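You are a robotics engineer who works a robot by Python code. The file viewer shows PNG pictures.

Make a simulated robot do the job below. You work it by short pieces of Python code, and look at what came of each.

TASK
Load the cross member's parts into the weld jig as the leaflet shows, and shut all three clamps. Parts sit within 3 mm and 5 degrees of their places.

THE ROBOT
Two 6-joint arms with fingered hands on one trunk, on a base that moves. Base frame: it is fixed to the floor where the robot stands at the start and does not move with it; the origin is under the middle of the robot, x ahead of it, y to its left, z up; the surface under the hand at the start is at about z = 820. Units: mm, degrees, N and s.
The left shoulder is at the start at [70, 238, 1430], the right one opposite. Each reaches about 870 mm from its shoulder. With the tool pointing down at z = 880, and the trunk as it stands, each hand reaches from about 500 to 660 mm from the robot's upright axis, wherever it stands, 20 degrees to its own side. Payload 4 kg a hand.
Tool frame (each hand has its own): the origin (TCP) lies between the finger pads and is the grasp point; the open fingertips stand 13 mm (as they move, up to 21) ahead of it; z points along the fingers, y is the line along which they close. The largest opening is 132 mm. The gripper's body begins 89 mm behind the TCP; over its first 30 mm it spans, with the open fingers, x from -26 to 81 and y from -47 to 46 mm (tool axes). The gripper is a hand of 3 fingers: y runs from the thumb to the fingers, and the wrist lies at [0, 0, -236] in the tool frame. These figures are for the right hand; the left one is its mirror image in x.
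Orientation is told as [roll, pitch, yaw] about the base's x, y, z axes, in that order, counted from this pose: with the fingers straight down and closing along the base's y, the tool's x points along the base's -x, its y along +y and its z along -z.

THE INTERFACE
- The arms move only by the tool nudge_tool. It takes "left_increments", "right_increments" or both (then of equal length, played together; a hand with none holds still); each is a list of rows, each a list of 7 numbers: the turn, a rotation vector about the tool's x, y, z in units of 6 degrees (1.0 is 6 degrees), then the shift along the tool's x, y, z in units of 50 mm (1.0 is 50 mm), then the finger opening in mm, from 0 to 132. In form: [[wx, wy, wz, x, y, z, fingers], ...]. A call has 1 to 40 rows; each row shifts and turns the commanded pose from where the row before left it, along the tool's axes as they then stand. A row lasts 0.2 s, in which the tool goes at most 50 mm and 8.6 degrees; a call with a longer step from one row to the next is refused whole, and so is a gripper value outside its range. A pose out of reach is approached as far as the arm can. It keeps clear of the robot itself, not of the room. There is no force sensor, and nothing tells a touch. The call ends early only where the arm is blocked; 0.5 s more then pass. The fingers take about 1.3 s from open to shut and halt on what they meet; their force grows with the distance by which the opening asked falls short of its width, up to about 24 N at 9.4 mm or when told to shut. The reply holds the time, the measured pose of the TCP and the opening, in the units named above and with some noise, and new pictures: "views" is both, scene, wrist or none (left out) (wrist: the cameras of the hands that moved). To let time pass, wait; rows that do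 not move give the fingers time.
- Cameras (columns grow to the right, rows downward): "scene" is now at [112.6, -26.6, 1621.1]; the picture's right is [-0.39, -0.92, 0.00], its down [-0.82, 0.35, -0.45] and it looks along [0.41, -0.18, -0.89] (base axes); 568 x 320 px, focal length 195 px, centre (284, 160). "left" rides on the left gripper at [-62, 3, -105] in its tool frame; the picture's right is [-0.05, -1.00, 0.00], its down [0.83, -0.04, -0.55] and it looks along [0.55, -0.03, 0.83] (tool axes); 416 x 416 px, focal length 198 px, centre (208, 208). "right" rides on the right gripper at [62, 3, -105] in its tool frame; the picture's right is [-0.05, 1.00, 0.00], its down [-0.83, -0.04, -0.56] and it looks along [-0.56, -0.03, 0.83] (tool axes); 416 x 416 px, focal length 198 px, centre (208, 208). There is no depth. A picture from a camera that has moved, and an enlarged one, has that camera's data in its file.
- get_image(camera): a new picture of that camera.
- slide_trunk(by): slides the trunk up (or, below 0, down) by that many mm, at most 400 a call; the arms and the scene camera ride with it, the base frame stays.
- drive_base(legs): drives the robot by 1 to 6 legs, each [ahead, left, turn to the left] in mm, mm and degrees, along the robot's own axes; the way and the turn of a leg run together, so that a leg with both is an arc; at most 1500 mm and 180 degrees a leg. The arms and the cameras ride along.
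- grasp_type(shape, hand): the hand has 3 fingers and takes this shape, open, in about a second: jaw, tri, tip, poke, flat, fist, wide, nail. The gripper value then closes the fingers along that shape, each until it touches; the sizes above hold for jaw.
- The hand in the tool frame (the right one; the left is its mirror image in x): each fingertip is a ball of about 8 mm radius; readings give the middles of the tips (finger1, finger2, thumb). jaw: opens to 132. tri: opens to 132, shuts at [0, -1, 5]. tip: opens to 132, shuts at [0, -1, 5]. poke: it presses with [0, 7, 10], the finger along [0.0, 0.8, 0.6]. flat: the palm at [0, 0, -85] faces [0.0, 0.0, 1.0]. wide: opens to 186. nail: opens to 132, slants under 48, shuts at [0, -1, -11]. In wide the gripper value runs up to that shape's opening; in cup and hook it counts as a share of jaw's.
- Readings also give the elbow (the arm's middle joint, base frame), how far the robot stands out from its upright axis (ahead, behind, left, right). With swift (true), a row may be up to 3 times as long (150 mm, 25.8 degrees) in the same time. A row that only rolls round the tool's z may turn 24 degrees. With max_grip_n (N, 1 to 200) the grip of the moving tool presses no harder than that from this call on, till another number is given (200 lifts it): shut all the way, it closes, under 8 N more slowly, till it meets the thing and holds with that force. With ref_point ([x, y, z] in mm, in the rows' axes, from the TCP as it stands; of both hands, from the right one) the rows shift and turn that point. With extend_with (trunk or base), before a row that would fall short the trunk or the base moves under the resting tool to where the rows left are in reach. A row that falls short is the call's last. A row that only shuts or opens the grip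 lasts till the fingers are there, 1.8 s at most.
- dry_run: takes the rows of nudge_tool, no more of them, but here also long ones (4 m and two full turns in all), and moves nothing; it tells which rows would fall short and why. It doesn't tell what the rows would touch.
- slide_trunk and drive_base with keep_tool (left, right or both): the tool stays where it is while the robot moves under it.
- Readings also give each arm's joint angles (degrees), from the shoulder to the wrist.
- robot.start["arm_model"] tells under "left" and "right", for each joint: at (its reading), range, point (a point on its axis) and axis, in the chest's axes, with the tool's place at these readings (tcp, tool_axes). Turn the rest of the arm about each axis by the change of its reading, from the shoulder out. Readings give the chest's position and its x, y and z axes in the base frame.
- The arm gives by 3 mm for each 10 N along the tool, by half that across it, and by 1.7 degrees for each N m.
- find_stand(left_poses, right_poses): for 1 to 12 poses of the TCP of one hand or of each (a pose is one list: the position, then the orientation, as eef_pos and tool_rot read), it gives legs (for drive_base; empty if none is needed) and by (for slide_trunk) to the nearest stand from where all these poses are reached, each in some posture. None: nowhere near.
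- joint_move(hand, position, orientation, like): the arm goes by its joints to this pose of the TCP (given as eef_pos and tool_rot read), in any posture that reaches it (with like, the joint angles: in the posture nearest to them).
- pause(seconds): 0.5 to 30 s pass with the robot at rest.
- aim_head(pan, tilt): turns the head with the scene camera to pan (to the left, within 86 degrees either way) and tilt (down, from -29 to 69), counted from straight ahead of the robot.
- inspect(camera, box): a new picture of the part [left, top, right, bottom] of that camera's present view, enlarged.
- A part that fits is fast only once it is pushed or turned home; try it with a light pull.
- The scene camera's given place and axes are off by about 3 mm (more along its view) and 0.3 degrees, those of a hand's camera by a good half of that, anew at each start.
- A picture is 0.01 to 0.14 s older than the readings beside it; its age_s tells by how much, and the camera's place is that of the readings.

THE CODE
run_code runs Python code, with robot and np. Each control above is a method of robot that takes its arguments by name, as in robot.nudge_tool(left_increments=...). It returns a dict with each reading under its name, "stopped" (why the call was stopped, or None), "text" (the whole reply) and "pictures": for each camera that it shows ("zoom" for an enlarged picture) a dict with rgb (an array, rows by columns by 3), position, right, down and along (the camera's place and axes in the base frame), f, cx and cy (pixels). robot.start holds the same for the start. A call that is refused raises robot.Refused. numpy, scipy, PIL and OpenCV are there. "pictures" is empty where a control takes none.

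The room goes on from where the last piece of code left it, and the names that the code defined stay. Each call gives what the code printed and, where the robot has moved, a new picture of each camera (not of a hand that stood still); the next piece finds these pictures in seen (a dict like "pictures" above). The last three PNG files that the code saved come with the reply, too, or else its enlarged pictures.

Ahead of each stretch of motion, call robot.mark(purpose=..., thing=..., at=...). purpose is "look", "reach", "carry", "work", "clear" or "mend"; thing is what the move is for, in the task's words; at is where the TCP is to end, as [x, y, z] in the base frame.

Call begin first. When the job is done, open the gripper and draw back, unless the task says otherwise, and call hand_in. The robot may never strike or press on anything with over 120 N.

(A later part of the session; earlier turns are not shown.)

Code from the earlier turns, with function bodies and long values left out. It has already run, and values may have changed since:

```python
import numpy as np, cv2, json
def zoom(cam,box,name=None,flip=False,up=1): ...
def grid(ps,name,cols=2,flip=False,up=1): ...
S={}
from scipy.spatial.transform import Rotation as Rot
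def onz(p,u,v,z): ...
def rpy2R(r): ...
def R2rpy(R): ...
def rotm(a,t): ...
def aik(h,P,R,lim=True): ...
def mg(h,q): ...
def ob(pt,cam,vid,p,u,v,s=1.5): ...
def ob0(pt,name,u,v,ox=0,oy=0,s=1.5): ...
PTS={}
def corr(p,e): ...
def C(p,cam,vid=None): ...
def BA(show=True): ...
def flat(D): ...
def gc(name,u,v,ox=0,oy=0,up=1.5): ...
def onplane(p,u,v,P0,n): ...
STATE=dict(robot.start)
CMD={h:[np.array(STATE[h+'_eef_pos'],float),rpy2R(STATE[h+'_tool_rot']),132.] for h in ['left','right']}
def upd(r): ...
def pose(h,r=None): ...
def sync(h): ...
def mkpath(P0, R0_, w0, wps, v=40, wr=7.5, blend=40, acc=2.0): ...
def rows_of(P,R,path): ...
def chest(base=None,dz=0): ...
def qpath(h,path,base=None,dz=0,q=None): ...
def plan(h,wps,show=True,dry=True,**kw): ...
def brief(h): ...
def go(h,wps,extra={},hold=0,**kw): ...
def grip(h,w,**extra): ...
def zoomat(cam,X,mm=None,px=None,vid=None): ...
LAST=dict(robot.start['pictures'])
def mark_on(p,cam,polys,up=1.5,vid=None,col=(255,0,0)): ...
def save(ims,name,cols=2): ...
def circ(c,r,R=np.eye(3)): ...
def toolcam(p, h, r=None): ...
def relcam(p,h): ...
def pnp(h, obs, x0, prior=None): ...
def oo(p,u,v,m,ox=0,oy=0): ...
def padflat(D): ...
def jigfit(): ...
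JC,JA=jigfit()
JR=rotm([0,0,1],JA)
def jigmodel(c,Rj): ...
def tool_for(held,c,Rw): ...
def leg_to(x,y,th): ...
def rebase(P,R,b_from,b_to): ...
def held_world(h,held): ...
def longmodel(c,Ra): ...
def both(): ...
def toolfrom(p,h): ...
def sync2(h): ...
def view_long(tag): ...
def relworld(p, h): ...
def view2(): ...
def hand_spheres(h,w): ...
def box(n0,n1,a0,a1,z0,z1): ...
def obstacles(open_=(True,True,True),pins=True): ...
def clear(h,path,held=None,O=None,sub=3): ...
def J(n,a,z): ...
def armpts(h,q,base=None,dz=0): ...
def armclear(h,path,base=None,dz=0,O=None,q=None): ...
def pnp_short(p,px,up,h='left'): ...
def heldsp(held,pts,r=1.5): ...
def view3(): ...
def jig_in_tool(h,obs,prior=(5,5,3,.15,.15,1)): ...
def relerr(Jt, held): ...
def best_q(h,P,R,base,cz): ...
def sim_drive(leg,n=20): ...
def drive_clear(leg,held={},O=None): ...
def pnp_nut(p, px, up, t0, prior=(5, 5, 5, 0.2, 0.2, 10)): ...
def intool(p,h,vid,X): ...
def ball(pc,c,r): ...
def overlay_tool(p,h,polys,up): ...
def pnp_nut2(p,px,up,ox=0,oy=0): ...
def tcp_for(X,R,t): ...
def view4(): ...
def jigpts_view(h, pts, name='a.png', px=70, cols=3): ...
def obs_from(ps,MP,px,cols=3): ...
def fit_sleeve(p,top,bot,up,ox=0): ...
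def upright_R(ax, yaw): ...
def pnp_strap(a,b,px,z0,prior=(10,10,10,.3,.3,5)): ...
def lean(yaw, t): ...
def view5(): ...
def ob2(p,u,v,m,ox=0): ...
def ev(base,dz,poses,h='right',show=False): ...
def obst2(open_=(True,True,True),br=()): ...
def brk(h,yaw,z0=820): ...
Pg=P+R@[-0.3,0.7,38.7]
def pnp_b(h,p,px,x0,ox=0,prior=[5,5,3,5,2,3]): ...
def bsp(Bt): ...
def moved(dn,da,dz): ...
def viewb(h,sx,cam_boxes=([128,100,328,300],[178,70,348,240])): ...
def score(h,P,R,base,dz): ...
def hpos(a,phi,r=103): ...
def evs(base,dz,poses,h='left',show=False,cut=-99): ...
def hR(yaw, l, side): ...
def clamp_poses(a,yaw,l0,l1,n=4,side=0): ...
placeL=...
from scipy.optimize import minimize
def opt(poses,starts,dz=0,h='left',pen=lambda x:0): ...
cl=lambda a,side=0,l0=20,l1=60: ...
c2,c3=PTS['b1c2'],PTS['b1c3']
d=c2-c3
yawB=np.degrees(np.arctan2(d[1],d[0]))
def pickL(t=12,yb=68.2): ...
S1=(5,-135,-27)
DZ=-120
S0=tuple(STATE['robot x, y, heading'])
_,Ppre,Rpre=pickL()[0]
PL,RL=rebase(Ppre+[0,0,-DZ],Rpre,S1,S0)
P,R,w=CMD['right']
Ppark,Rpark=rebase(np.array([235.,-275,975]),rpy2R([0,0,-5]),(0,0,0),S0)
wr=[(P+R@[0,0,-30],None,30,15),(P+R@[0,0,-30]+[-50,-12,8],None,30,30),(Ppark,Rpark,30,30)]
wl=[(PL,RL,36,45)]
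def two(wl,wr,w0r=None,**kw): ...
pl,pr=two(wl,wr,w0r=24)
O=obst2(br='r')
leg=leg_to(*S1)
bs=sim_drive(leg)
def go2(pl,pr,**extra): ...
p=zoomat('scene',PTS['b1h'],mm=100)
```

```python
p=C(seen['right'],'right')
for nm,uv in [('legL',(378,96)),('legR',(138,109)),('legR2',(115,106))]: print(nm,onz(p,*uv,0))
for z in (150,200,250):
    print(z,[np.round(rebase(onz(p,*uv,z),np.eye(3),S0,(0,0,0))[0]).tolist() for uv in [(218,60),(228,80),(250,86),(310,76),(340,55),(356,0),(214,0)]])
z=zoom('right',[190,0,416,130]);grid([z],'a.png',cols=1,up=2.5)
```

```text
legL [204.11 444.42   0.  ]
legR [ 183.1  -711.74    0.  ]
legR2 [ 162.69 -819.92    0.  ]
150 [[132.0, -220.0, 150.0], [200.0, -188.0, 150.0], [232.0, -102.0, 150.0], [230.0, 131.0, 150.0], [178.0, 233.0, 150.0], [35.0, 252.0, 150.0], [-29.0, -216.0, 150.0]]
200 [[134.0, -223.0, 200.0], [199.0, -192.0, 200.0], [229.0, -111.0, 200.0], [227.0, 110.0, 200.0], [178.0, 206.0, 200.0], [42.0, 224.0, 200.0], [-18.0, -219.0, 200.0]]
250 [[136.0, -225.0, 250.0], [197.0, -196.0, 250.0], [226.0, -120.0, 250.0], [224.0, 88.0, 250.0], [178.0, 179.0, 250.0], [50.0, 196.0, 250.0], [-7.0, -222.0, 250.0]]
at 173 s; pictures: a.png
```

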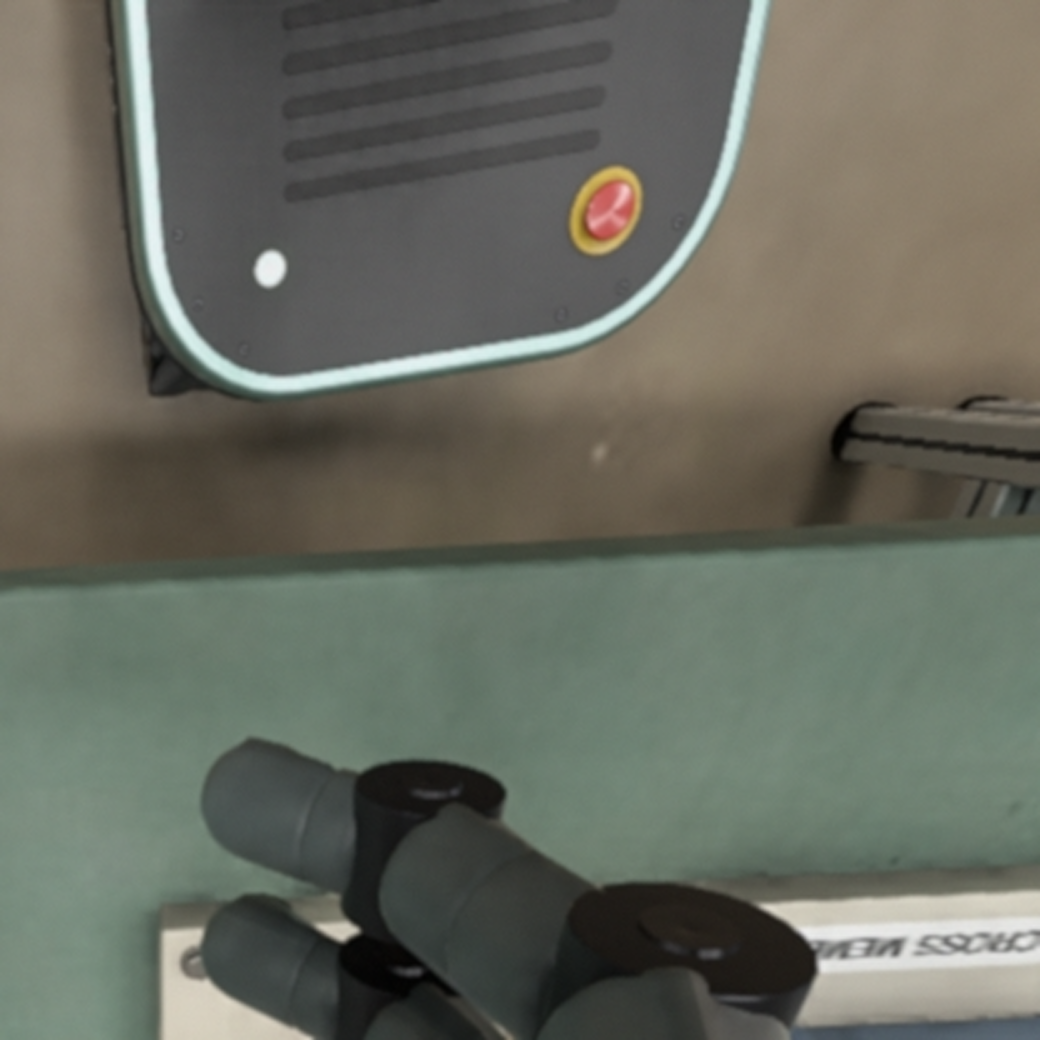

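```python
leg=leg_to(*S1);print(leg)
robot.mark(purpose='reach',thing='left angle bracket',at=pickL()[1][1].tolist())
r=upd(robot.drive_base(legs=[leg]));print(r['stopped'],r['robot x, y, heading'])
r=upd(robot.pause(seconds=0.5));print(r['robot x, y, heading'],r['chest position'])
sync2('left');sync('right');brief('left');brief('right')
p=zoomat('left',PTS['b1h']+[-20,8,20],px=110);S['l1']=p
save([mark_on(p,'left',brk(PTS['b1h'],248.2),up=2)],'a.png',1)
P,R,w=CMD['left'];armclear('left',[(P+[0,0,-157],R,w)],dz=-120,O=obst2(br='r'))
```

```text
[132.14005749419968, 0.4383503663378841, -31.0]
None [8.6, -137.5, -27.2]
[8.7, -137.5, -27.2] [8.4, -137.6, 1489.2]
sync [ 688.6  189.8 1025.4] [ 690.46  188.6  1025.75]
left t 175.7 pos [ 688.6  189.8 1025.4] rot [-0.1, 11.9, -112.1] w 37.4 | cmd err [-0.93  0.6  -0.17] [0.02 0.07 0.05] 
 tips [[-11.7, 25.9, 5.5], [12.4, 25.8, 5.2], [0.3, -27.9, 4.1]] q [14.5, 44.4, 0.0, 71.2, 30.9, -89.1, -7.9] chest [8.4, -137.6, 1489.2] stopped None
right t 175.7 pos [  90.1 -485.9  976.8] rot [0.2, 0.0, -32.3] w 30.0 | cmd err [0. 0. 0.] [0. 0. 0.] 
 tips [[12.6, 22.5, 4.8], [-12.0, 23.8, 5.3], [-0.4, -24.3, 3.6]] q [-34.7, 14.7, 0.0, 130.0, 12.2, -94.1, -75.5] chest [8.4, -137.6, 1489.2] stopped None
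arm [('wall', (120.8, 0)), ('arm0', (128.3, 0)), ('pad0', (128.9, 0))] last q [ 17.  40.   0.  64.  26. -84. -11.] elbow [ 359.83  183.08 1143.67]
at 176 s; pictures: scene, right, left, a.png
```

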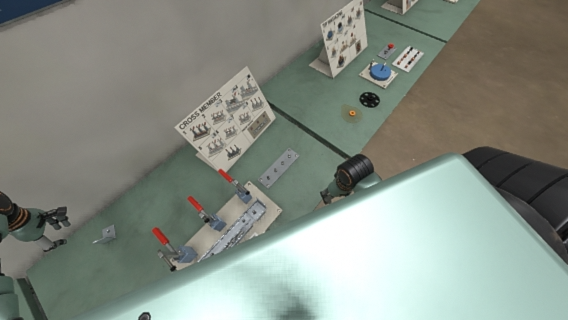

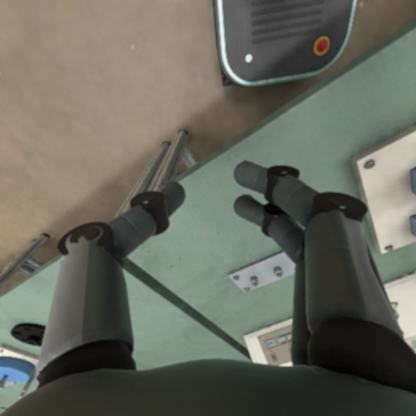

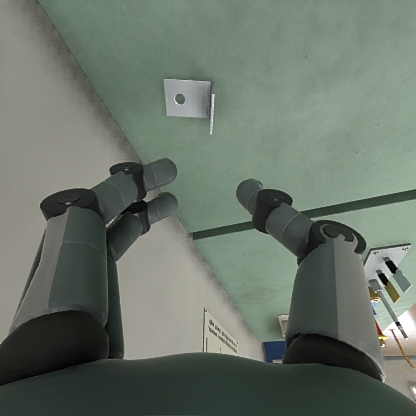

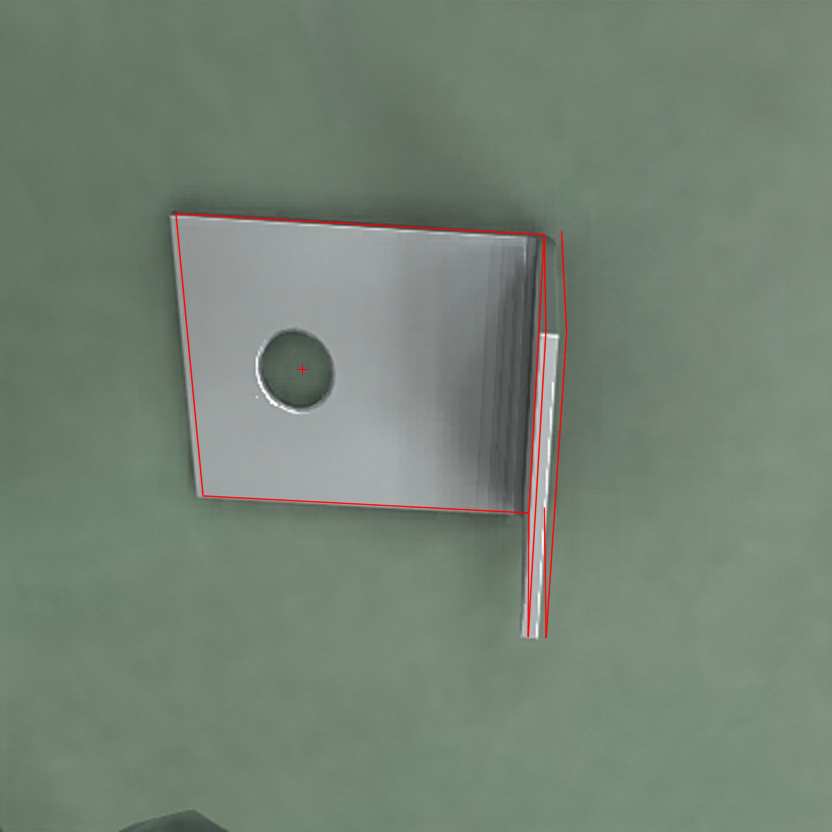

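```python
r=upd(robot.slide_trunk(by=-120));print(r['stopped'],r['chest position'])
sync2('left');sync('right');brief('left')
p=zoom('left',[108,80,308,280]);S['l1']=p
save([mark_on(p,'left',brk(PTS['b1h'],248.2),up=2),cv2.resize(p['rgb'],None,fx=2,fy=2,interpolation=cv2.INTER_CUBIC)],'a.png',2)
```

```text
None [7.1, -136.9, 1372.7]
sync [686.9 189.4 905.3] [689.43 189.02 905.54]
left t 177.7 pos [686.9 189.4 905.3] rot [-0.1, 11.9, -112.1] w 37.4 | cmd err [-1.27  0.19 -0.12] [0.05 0.04 0.04] 
 tips [[-11.7, 25.9, 5.5], [12.4, 25.8, 5.2], [0.3, -27.9, 4.1]] q [14.6, 44.1, 0.0, 70.8, 30.6, -88.7, -8.0] chest [7.1, -136.9, 1372.7] stopped None
at 178 s; pictures: scene, right, left, a.png
```

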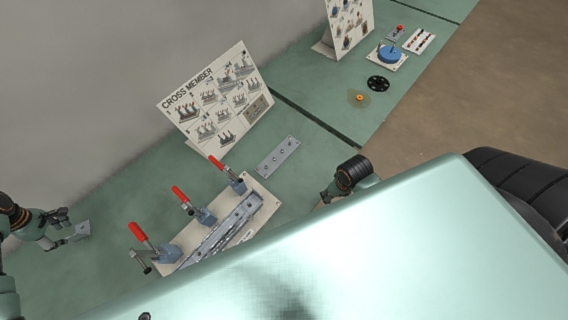

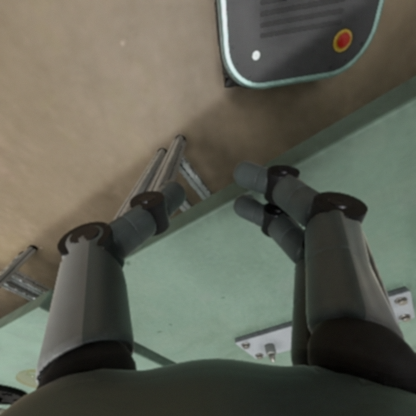

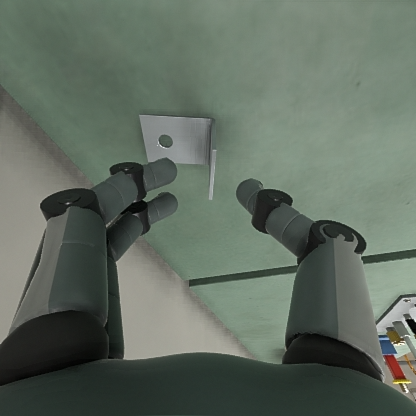

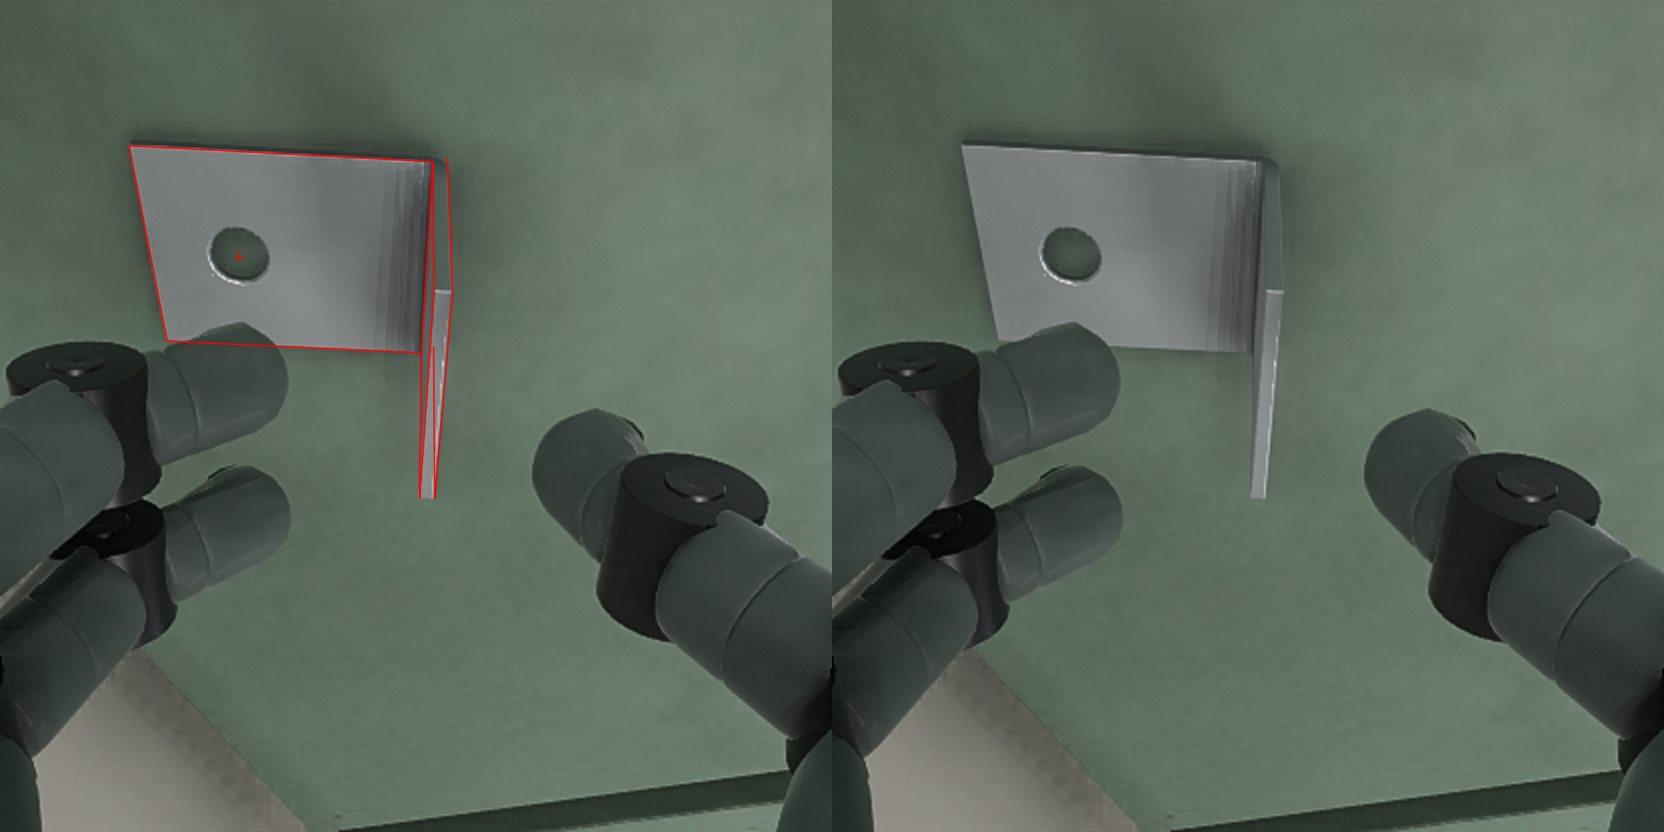

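```python
P,R,w=CMD['left']
px=[(999,339),(961,146),(1252,352),(1264,162),(1071,255),(1258,497),(1275,290)]
B0=(R.T@(np.r_[PTS['b1h'][:2],820]-P),R.T@rotm([0,0,1],248.2))
Bt=pnp_b('left',S['l1'],px,B0,832,[5,5,3,.5,.5,3])
e=Rot.from_matrix(R@Bt[1]).as_euler('xyz',degrees=True);pad=Bt[0]+Bt[1]@[0,-43.5,43.2]
print('hole',P+R@Bt[0],e,'pad point in tool',pad,R2rpy(R))
dy=((e[2]-R2rpy(R)[2])+90)%180-90;print(dy)
assert abs(pad[0])<4 and abs(pad[1])<4 and abs(pad[2]-43)<3 and abs(dy)<2
Pg=P+R@[pad[0],pad[1]+0.5,pad[2]-5.3];print(Pg)
robot.mark(purpose='reach',thing='left angle bracket',at=Pg.tolist())
r=go('left',[(Pg,rotm([0,0,1],dy)@R,20,16)])
r=grip('left',0,max_grip_n=200)
p=zoom('left',[88,100,288,300]);S['l2']=p
save([cv2.resize(p['rgb'],None,fx=2,fy=2,interpolation=cv2.INTER_CUBIC)],'a.png',1)
```

```text
pnp [-7.91 38.69 86.56 -0.07 -0.04  0.13] sd [0.29 0.21 0.78 0.29 0.3  0.28] res [-0.17  0.4   0.13 -0.46  0.08 -0.01  0.04 -0.16  0.11  0.34  0.02 -0.16 -0.18  0.14]
hole [727.74 183.98 819.05] [   0.04   -0.04 -111.94] pad point in tool [ 0.86 -4.87 44.33] [  -0.04   11.86 -112.12]
0.17991233810302276
Traceback (most recent call last):
  File "code133", line 8, in <module>
    assert abs(pad[0])<4 and abs(pad[1])<4 and abs(pad[2]-43)<3 and abs(dy)<2
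           ^^^^^^^^^^^^^^^^^^^^^^^^^^^^^^^^^^^^^^^^^^^^^^^^^^^^^^^^^^^^^^^^^^
AssertionError
at 178 s; pictures: none, as the robot has not moved
```

```python
Pg=P+R@[pad[0],pad[1]+0.5,pad[2]-5.3];print(Pg)
robot.mark(purpose='reach',thing='left angle bracket',at=Pg.tolist())
r=go('left',[(Pg,rotm([0,0,1],dy)@R,20,16)])
r=grip('left',0,max_grip_n=200)
p=zoom('left',[88,100,288,300]);S['l2']=p
save([cv2.resize(p['rgb'],None,fx=2,fy=2,interpolation=cv2.INTER_CUBIC)],'a.png',1)
```

```text
[687.43 199.08 867.41]
left t 179.1 pos [687.1 199.5 867.6] rot [-0.1, 11.8, -112.1] w 19.2 | cmd err [-0.33  0.42  0.19] [-0.04  0.08 -0.14] 
 tips [[-12.5, 15.7, 4.3], [12.5, 17.0, 5.0], [-0.2, -17.0, 2.9]] q [15.3, 41.7, 0.0, 63.6, 28.4, -82.7, -10.9] chest [7.3, -136.9, 1372.6] stopped None
left t 180.4 pos [687.3 199.3 867.7] rot [-0.1, 11.8, -112.1] w 0.0 | cmd err [-0.13  0.22  0.29] [-0.04  0.08 -0.14] 
 tips [[-12.0, 8.1, 5.3], [12.6, 6.9, 5.5], [-0.5, -8.4, 4.3]] q [15.3, 41.7, 0.0, 63.6, 28.4, -82.7, -10.9] chest [7.4, -137.0, 1372.6] stopped None
at 180 s; pictures: scene, left, a.png
```

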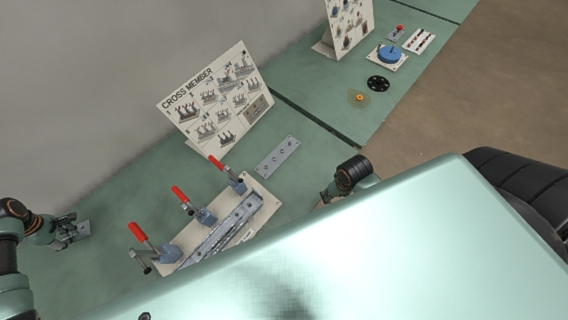

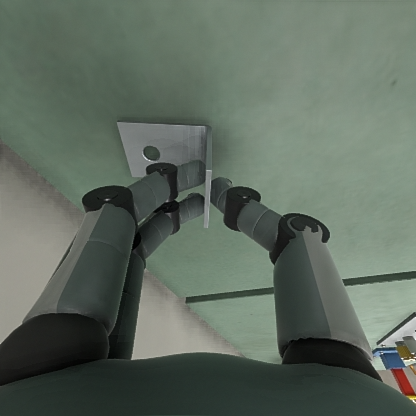

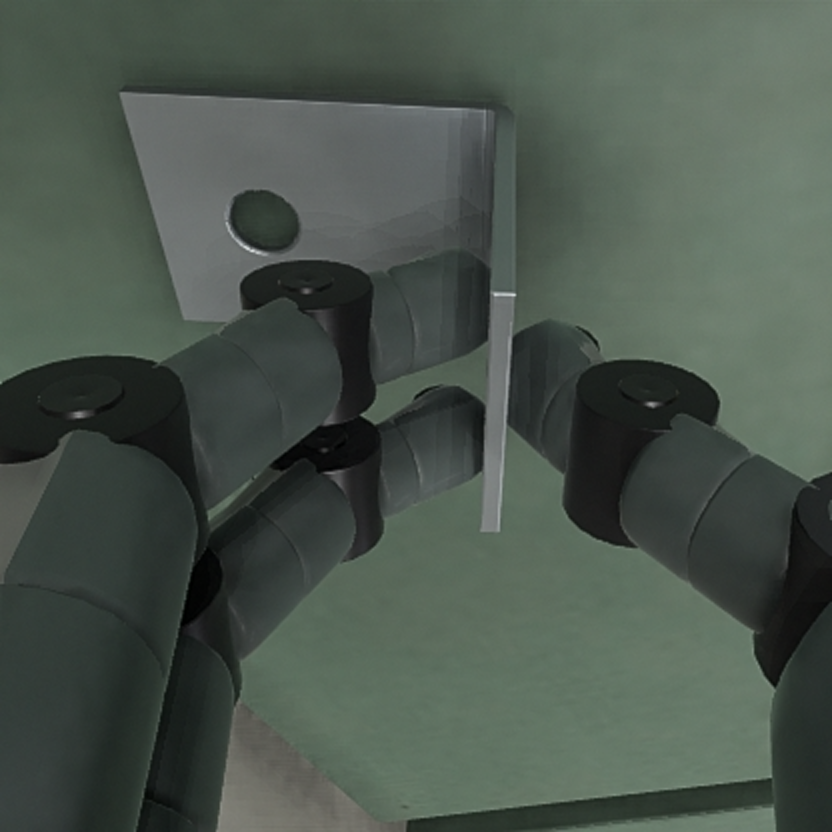

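```python
robot.mark(purpose='carry',thing='left angle bracket',at=J(0,170,941).tolist())
r=upd(robot.slide_trunk(by=118));print(r['stopped'],r['chest position'],r['trunk travel left (down, up)'])
sync2('left');sync('right');brief('left')
p=zoom('left',[88,100,288,300]);S['l3']=p
save([cv2.resize(p['rgb'],None,fx=2,fy=2,interpolation=cv2.INTER_CUBIC)],'a.png',1)
```

```text
None [9.4, -137.0, 1486.6] [-933.0, 7.0]
sync [687.6 199.3 984.1] [690.   199.05 985.07]
left t 182.3 pos [687.6 199.3 984.1] rot [-0.1, 11.8, -112.1] w 0.0 | cmd err [-1.2   0.13 -0.48] [-0.04  0.07  0.05] 
 tips [[-12.0, 8.1, 5.3], [12.4, 7.0, 5.0], [0.1, -7.2, 3.3]] q [15.1, 41.9, 0.0, 64.3, 28.6, -83.2, -10.7] chest [9.4, -137.0, 1486.6] stopped None
at 182 s; pictures: scene, right, left, a.png
```

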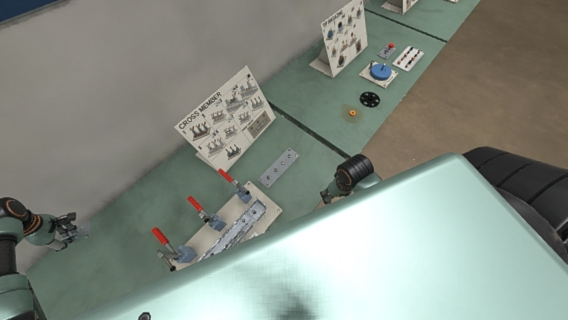

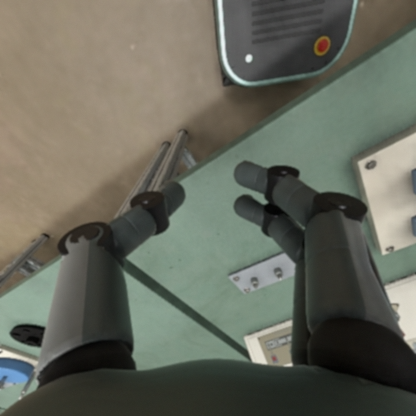

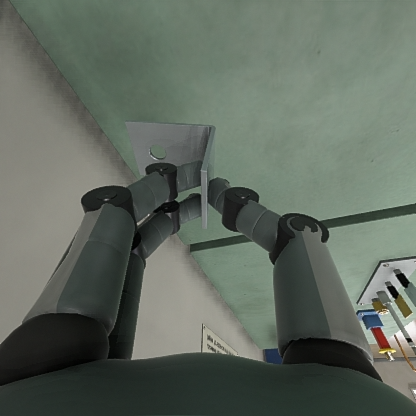

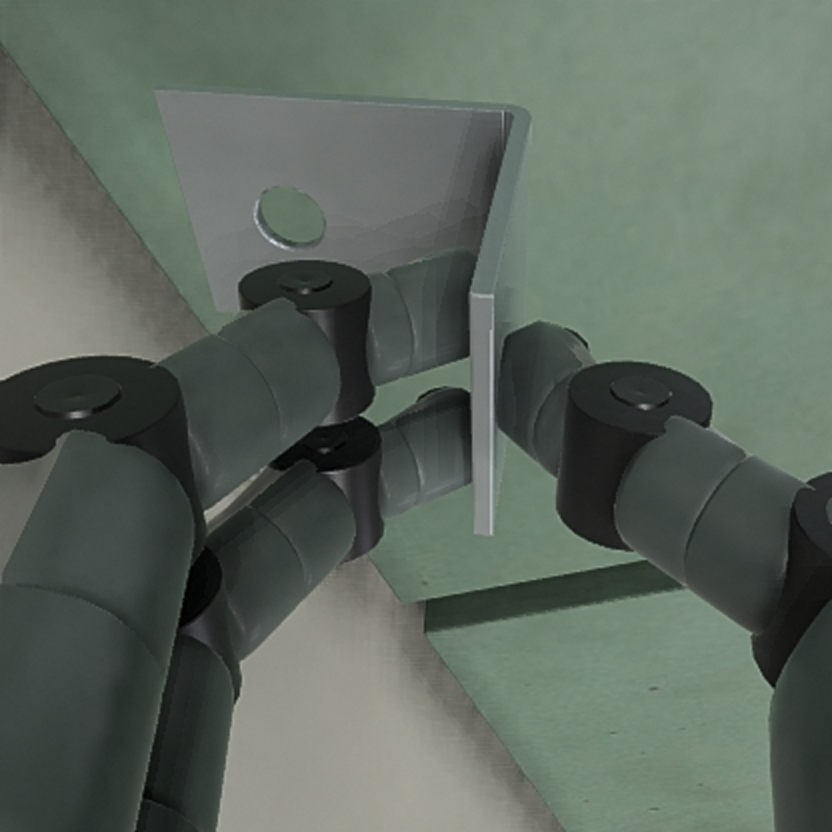

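```python
px=[(217,311),(155,90),None,(511,111),(290,217),(483,534),(483,294)]
Bt=pnp_b('left',S['l3'],px,Bt if False else (np.array([-8.5,43,47.]),Bt[1]),0,[9,9,9,15,8,8])
P,R,w=CMD['left'];print(Rot.from_matrix(R@Bt[1]).as_euler('xyz',degrees=True))
JL=JR@rotm([0,0,1],180)
Pp,Rp2=tool_for(Bt,J(0,125,892.7+38),JL);print(Pp,R2rpy(Rp2),(Pp-JC)@JR)
placeL=[('app',Pp+JR@[15,60,2],Rp2),('app2',Pp+JR@[80,110,2],Rp2),('preplace',Pp,Rp2),('place',Pp-[0,0,38],Rp2)]
Y=178.88
cross1=[('up',J(-25,165,1000),lean(Y,20)),('up2',J(-10,160,1085),lean(Y,25)),('over',J(90,155,1100),lean(Y,12)),('over2',J(180,150,1050),lean(Y,0))]
def crossn(a0,a1): return [('lift%d'%a0,J(86,a0,1108),lean(Y,55)),('mid',J(130,(a0+a1)/2,1090),lean(Y,25)),('over',J(185,a1,1030),lean(Y,0))]
cl=lambda a,side=0,l0=0,l1=62:clamp_poses(a,Y,l0,l1,side=side)
A=placeL+cross1+cl(150)+crossn(150,0)[:1]
s,b=opt(A,[(-130,-200,-20),(-130,-250,-12),(-160,-130,-20),(-130,-200,-5)]);print('place+L',s,b);evs(b,0,A,show=True)
A2=placeL+cross1+cl(150)+crossn(150,0)+cl(0,8)
s,b=opt(A2,[(-130,-230,-20),(-130,-280,-12),(-160,-170,-30),(-150,-310,-8)]);print('place+L+M',s,b);evs(b,0,A2,show=True)
A3=crossn(150,0)[1:]+cl(0,-5)+crossn(0,-150)+cl(-150,8)
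s,b=opt(A3,[(-130,-330,-25),(-160,-300,-35),(-220,-330,-27)]);print('M+R',s,b);evs(b,0,A3,show=True)
```

```text
pnp [-8.8  38.15 51.49  6.46 -0.13 -0.96] sd [0.26 0.22 0.59 0.27 0.33 0.27] res [-0.27 -0.24 -0.89 -0.05  1.52  0.29  0.13  1.01  0.13 -0.97 -0.53  0.06]
[  -6.09   -0.03 -109.68]
[299.49  34.18 978.59] [  6.17  12.08 177.72] [ -0.37 168.48  88.87]
place+L 11.8 [-135.5 -293.5   -6.5]
app 27 [-15, 48, 0, 100, 50, -69, -80]
app2 29 [1, 44, 0, 81, 50, -73, -94]
preplace 36 [-15, 38, 0, 108, 40, -75, -76]
place 39 [-14, 33, 0, 101, 36, -72, -81]
up 24 [-26, 41, 0, 120, 27, -70, -64]
up2 12 [-30, 63, 0, 132, 33, -66, -43]
over 12 [9, 30, 0, 108, 30, -103, -76]
over2 13 [34, 17, 0, 67, 14, -102, -91]
c150_0.0 12 [36, 14, 0, 48, 11, -85, -94]
c150_0.3 32 [14, 20, 0, 87, 18, -80, -86]
c150_0.7 35 [-8, 28, 0, 109, 17, -59, -73]
c150_1.0 29 [-29, 30, 0, 115, -9, -28, -49]
lift150 19 [-26, 40, 0, 125, 4, -45, -50]
place+L+M 11.2 [-141.9 -289.8   -7.4]
app 27 [-15, 48, 0, 100, 50, -69, -79]
app2 28 [1, 44, 0, 81, 51, -73, -93]
preplace 36 [-15, 39, 0, 107, 40, -75, -75]
place 38 [-14, 33, 0, 101, 36, -72, -80]
up 24 [-26, 41, 0, 120, 27, -70, -63]
up2 11 [-30, 64, 0, 132, 33, -66, -42]
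over 12 [9, 31, 0, 108, 30, -103, -75]
over2 14 [34, 17, 0, 66, 14, -101, -91]
c150_0.0 11 [37, 15, 0, 46, 12, -85, -94]
c150_0.3 31 [14, 21, 0, 86, 18, -80, -85]
c150_0.7 35 [-8, 28, 0, 109, 17, -59, -72]
c150_1.0 29 [-28, 30, 0, 115, -10, -28, -48]
lift150 20 [-26, 41, 0, 124, 3, -45, -49]
mid 22 [8, 12, 0, 110, 9, -93, -81]
over 17 [36, -1, 0, 62, -1, -98, -83]
c0_0.0 12 [37, 3, 0, 49, 10, -85, -86]
c0_0.3 25 [16, 2, 0, 88, 8, -82, -85]
c0_0.7 16 [-4, 0, 0, 110, 5, -64, -87]
c0_1.0 11 [-24, -3, 0, 116, 4, -31, -93]
M+R 10.5 [-204.4 -329.9  -24.6]
mid 10 [-14, 65, 0, 108, 44, -66, -46]
over 18 [29, 27, 0, 65, 23, -97, -78]
c0_0.0 13 [33, 22, 0, 50, 13, -86, -80]
c0_0.3 32 [10, 27, 0, 89, 14, -82, -66]
c0_0.7 33 [-11, 30, 0, 111, 1, -67, -50]
c0_1.0 27 [-28, 22, 0, 117, -33, -45, -30]
lift0 17 [-29, 42, 0, 127, -11, -56, -28]
mid 22 [7, 21, 0, 109, 11, -93, -62]
over 17 [38, 9, 0, 58, 7, -96, -71]
c-150_0.0 11 [38, 12, 0, 45, 17, -82, -76]
c-150_0.3 31 [16, 11, 0, 85, 11, -80, -69]
c-150_0.7 25 [-2, 7, 0, 108, -3, -65, -67]
c-150_1.0 11 [-20, -3, 0, 114, -24, -34, -62]
at 182 s; pictures: none, as the robot has not moved
```

```python
S2=(-133,-290,-7.5)
leg=leg_to(*S2);print(leg);O=obst2(br='r');drive_clear(leg,held={'left':bsp(Bt)},O=O)
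robot.mark(purpose='carry',thing='left angle bracket',at=(Pp-[0,0,38]).tolist())
r=upd(robot.drive_base(legs=[leg]));print(r['stopped'],r['robot x, y, heading'])
r=upd(robot.pause(seconds=0.5));print(r['robot x, y, heading'],r['chest position'])
sync2('left');sync('right');brief('left');brief('right')
p=zoom('left',[88,100,288,300]);S['l3']=p
save([cv2.resize(p['rgb'],None,fx=2,fy=2,interpolation=cv2.INTER_CUBIC)],'a.png',1)
LAST['scene']=robot.get_image(camera='scene')['pictures']['scene']
S['s2']=zoomat('scene',J(60,100,930),mm=200)
polys=[np.array([J(0,125,919.5)]),np.array([J(0,75,940)]),np.array([J(-28,170,907.7),J(-28,0,907.7)]),np.array([J(28,170,907.7),J(28,0,907.7)]),np.array([hpos(150,3.5,53),hpos(150,3.5,124)]),np.array([hpos(0,3.5,53),hpos(0,3.5,124)])]
save([mark_on(S['s2'],'scene',polys,up=2.5,col=(255,255,0))],'b.png',1)
```

```text
[-90.21981722389036, -188.74580688965435, 19.7]
base [[-32.0, -171.0, -22.0], [-69.0, -208.0, -17.0], [-103.0, -247.0, -12.0], [-133.0, -290.0, -8.0]]
left [[616.0, 223.0, 984.0], [543.0, 240.0, 984.0], [468.0, 251.0, 984.0], [393.0, 256.0, 984.0]]
clear [('held-wall', (107.7, 0)), ('held-table', (109.8, 0)), ('wall', (117.1, 0)), ('arm0', (133.5, 19)), ('spin0', (136.8, 19)), ('pad0', (138.4, 19))]
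right [[80.0, -509.0, 973.0], [71.0, -535.0, 973.0], [65.0, -562.0, 973.0], [61.0, -589.0, 973.0]]
clear [('table', (144.3, 0)), ('rack', (200.4, 0)), ('brR', (210.5, 0)), ('long', (222.6, 0)), ('pad2', (240.6, 0)), ('spin2', (243.7, 0))]
None [-133.2, -286.5, -7.9]
[-133.2, -286.4, -7.9] [-132.6, -285.9, 1486.8]
sync [395.2 258.5 986. ] [397.2  256.63 986.62]
left t 185.1 pos [395.2 258.5 986. ] rot [0.0, 11.8, -92.5] w 0.0 | cmd err [-1.    0.94 -0.31] [-0.01  0.03  0.11] 
 tips [[-12.0, 8.1, 5.3], [12.4, 7.0, 5.0], [0.1, -7.2, 3.3]] q [15.0, 42.1, 0.0, 64.5, 28.8, -83.3, -10.6] chest [-132.6, -285.9, 1486.8] stopped None
right t 185.1 pos [  59.6 -586.8  973.4] rot [0.2, -0.1, -12.8] w 30.0 | cmd err [0. 0. 0.] [0. 0. 0.] 
 tips [[12.6, 22.5, 4.8], [-12.0, 23.8, 5.3], [-0.4, -24.3, 3.6]] q [-34.7, 14.8, 0.0, 130.1, 12.3, -94.1, -75.4] chest [-132.6, -285.9, 1486.8] stopped None
at 185 s; pictures: scene, right, left, a.png, b.png
```

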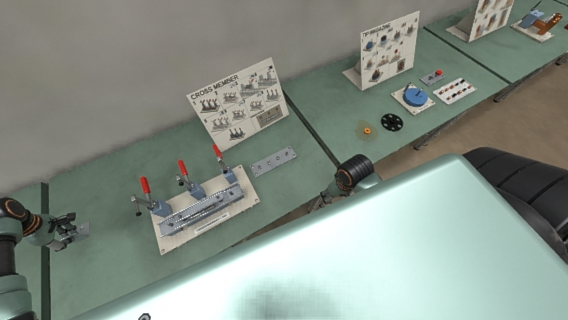

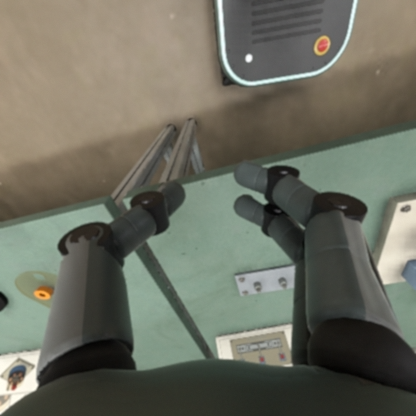

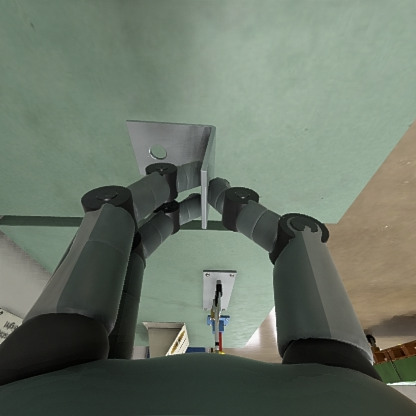

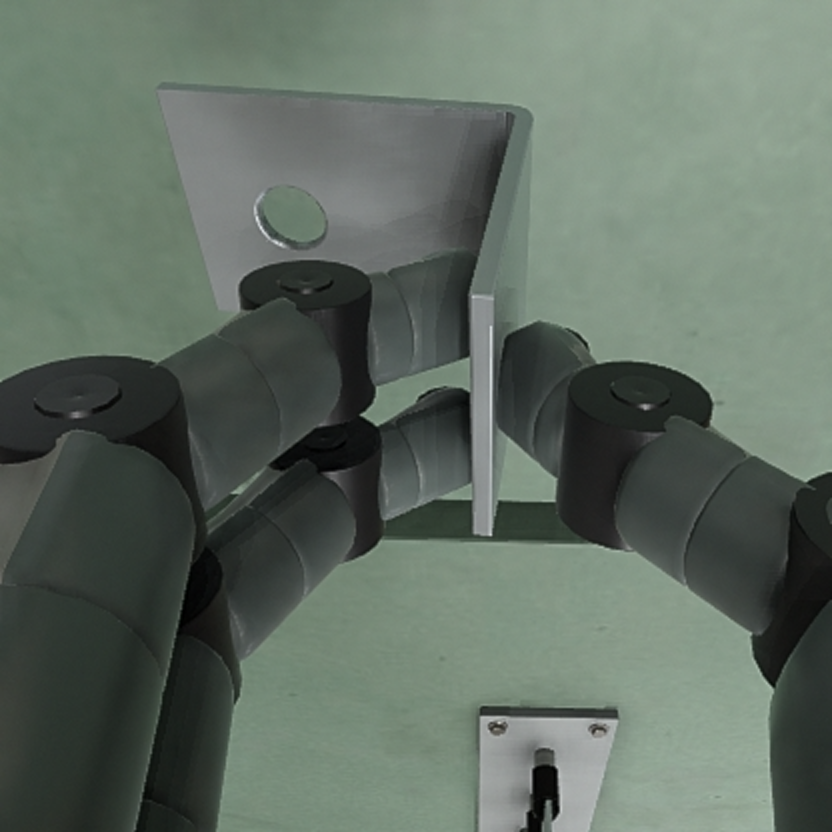

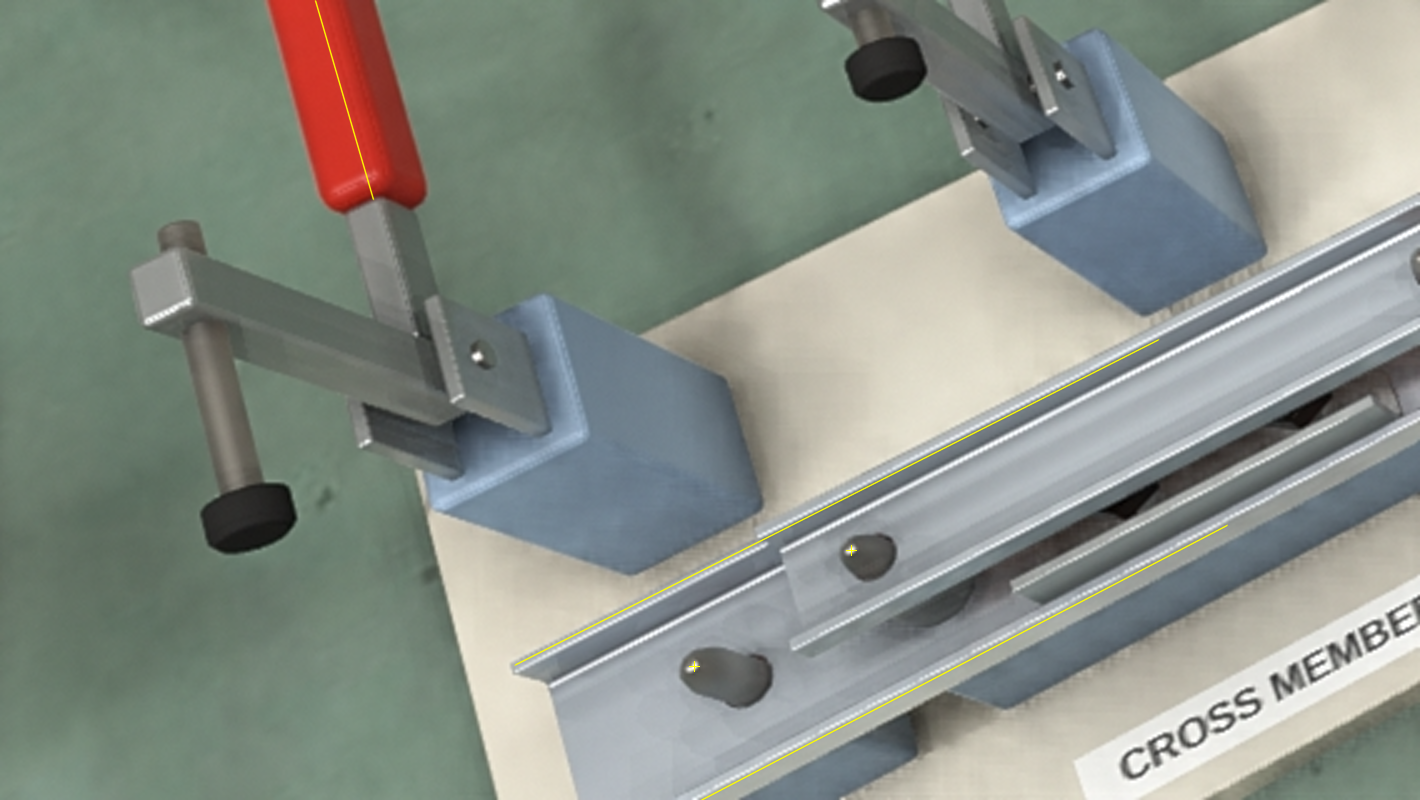

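```python
px=[(219,310),(158,91),None,(513,112),(291,217),(483,534),(483,294)]
Bt=pnp_b('left',S['l3'],px,Bt,0,[9,9,9,15,8,8])
Pp,Rp2=tool_for(Bt,J(0,125,892.7+38),JL)
wps=[(Pp+JR@[-5,50,3],Rp2,0),(Pp,Rp2,0,22)]
path,rows=plan('left',wps,v=36);clear('left',path,held=bsp(Bt),O=O);armclear('left',path,O=O)
```

```text
pnp [-8.64 37.88 51.93  0.25  0.05  0.08] sd [0.27 0.22 0.59 0.28 0.33 0.28] res [-0.28  0.09 -0.95 -0.43  1.21  0.3   0.59  1.07  0.09 -1.07 -0.49  0.16]
[394. 254. 986.] [  0.  12. -94.] 0 ([15.0, 42.0, 0.0, 65.0, 29.0, -83.0, -12.0], 32)
[388. 244. 986.] [   0.   11. -100.] 0 ([11.0, 43.0, 0.0, 69.0, 31.0, -83.0, -14.0], 32)
[380. 230. 986.] [   1.   11. -107.] 0 ([7.0, 44.0, 0.0, 75.0, 33.0, -81.0, -18.0], 34)
[372. 217. 985.] [   1.   11. -114.] 0 ([2.0, 45.0, 0.0, 80.0, 36.0, -80.0, -22.0], 35)
[364. 203. 985.] [   2.   11. -121.] 0 ([-1.0, 47.0, 0.0, 84.0, 38.0, -78.0, -26.0], 37)
[356. 189. 985.] [   3.   11. -128.] 0 ([-5.0, 48.0, 0.0, 88.0, 40.0, -76.0, -30.0], 39)
[348. 175. 984.] [   3.   11. -135.] 0 ([-8.0, 49.0, 0.0, 92.0, 42.0, -74.0, -35.0], 41)
[340. 161. 984.] [   4.   11. -142.] 0 ([-11.0, 50.0, 0.0, 95.0, 44.0, -72.0, -40.0], 43)
[332. 148. 983.] [   4.   11. -149.] 0 ([-14.0, 51.0, 0.0, 97.0, 45.0, -70.0, -45.0], 45)
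[324. 134. 983.] [   5.   11. -157.] 0 ([-16.0, 52.0, 0.0, 100.0, 47.0, -68.0, -50.0], 44)
[316. 120. 983.] [   5.   11. -164.] 0 ([-18.0, 52.0, 0.0, 102.0, 48.0, -67.0, -56.0], 42)
[308. 106. 982.] [   6.   11. -171.] 0 ([-20.0, 53.0, 0.0, 104.0, 49.0, -66.0, -62.0], 40)
[301.  92. 982.] [   6.   12. -178.] 0 ([-21.0, 53.0, 0.0, 105.0, 50.0, -65.0, -68.0], 39)
[297.  75. 981.] [  6.  12. 179.] 0 ([-21.0, 50.0, 0.0, 107.0, 49.0, -67.0, -72.0], 37)
[298.  55. 980.] [  6.  12. 178.] 0 ([-19.0, 46.0, 0.0, 108.0, 45.0, -70.0, -73.0], 36)
[299.  39. 979.] [  6.  12. 178.] 0 ([-18.0, 42.0, 0.0, 109.0, 42.0, -73.0, -73.0], 35)
[299.  34. 979.] [  6.  12. 178.] 0 ([-17.0, 41.0, 0.0, 109.0, 41.0, -74.0, -73.0], 35)
every row is in reach
left fingertips at the last pose, as now bent (base frame): [[287.0, 28.0, 972.0], [310.0, 27.0, 977.0], [299.0, 42.0, 975.0]]
clear [('held-pin125', (9.0, 16)), ('held-strap', (10.0, 16)), ('pad0', (14.3, 15)), ('spin0', (14.8, 15)), ('held-long', (23.0, 16)), ('held-pin75', (24.0, 16))]
arm [('pad0', (129.4, 16)), ('spin0', (134.0, 16)), ('arm0', (153.2, 16))] last q [-17.  41.   0. 109.  41. -74. -73.] elbow [ -49.9   153.56 1245.48]
at 185 s; pictures: scene
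```

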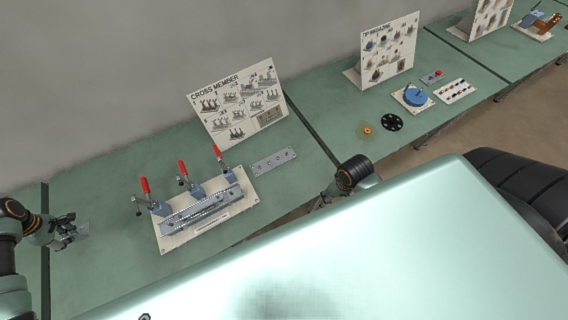

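```python
robot.mark(purpose='carry',thing='left angle bracket',at=(Pp-[0,0,38]).tolist())
r=go('left',wps,v=36)
LB=([88,100,288,300],[68,70,238,240])
viewb('left',1,LB)
```

```text
left t 188.9 pos [299.5  35.2 978.5] rot [6.5, 12.1, 177.9] w 0.0 | cmd err [ 0.23  1.01 -0.32] [-0.06 -0.08  0.09] 
 tips [[-12.0, 8.1, 5.3], [11.5, 6.5, 4.6], [0.1, -7.2, 3.3]] q [-18.2, 41.2, 0.0, 109.8, 41.2, -73.5, -72.6] chest [-133.1, -285.9, 1486.8] stopped None
at 189 s; pictures: scene, left, a.png, b.png
```

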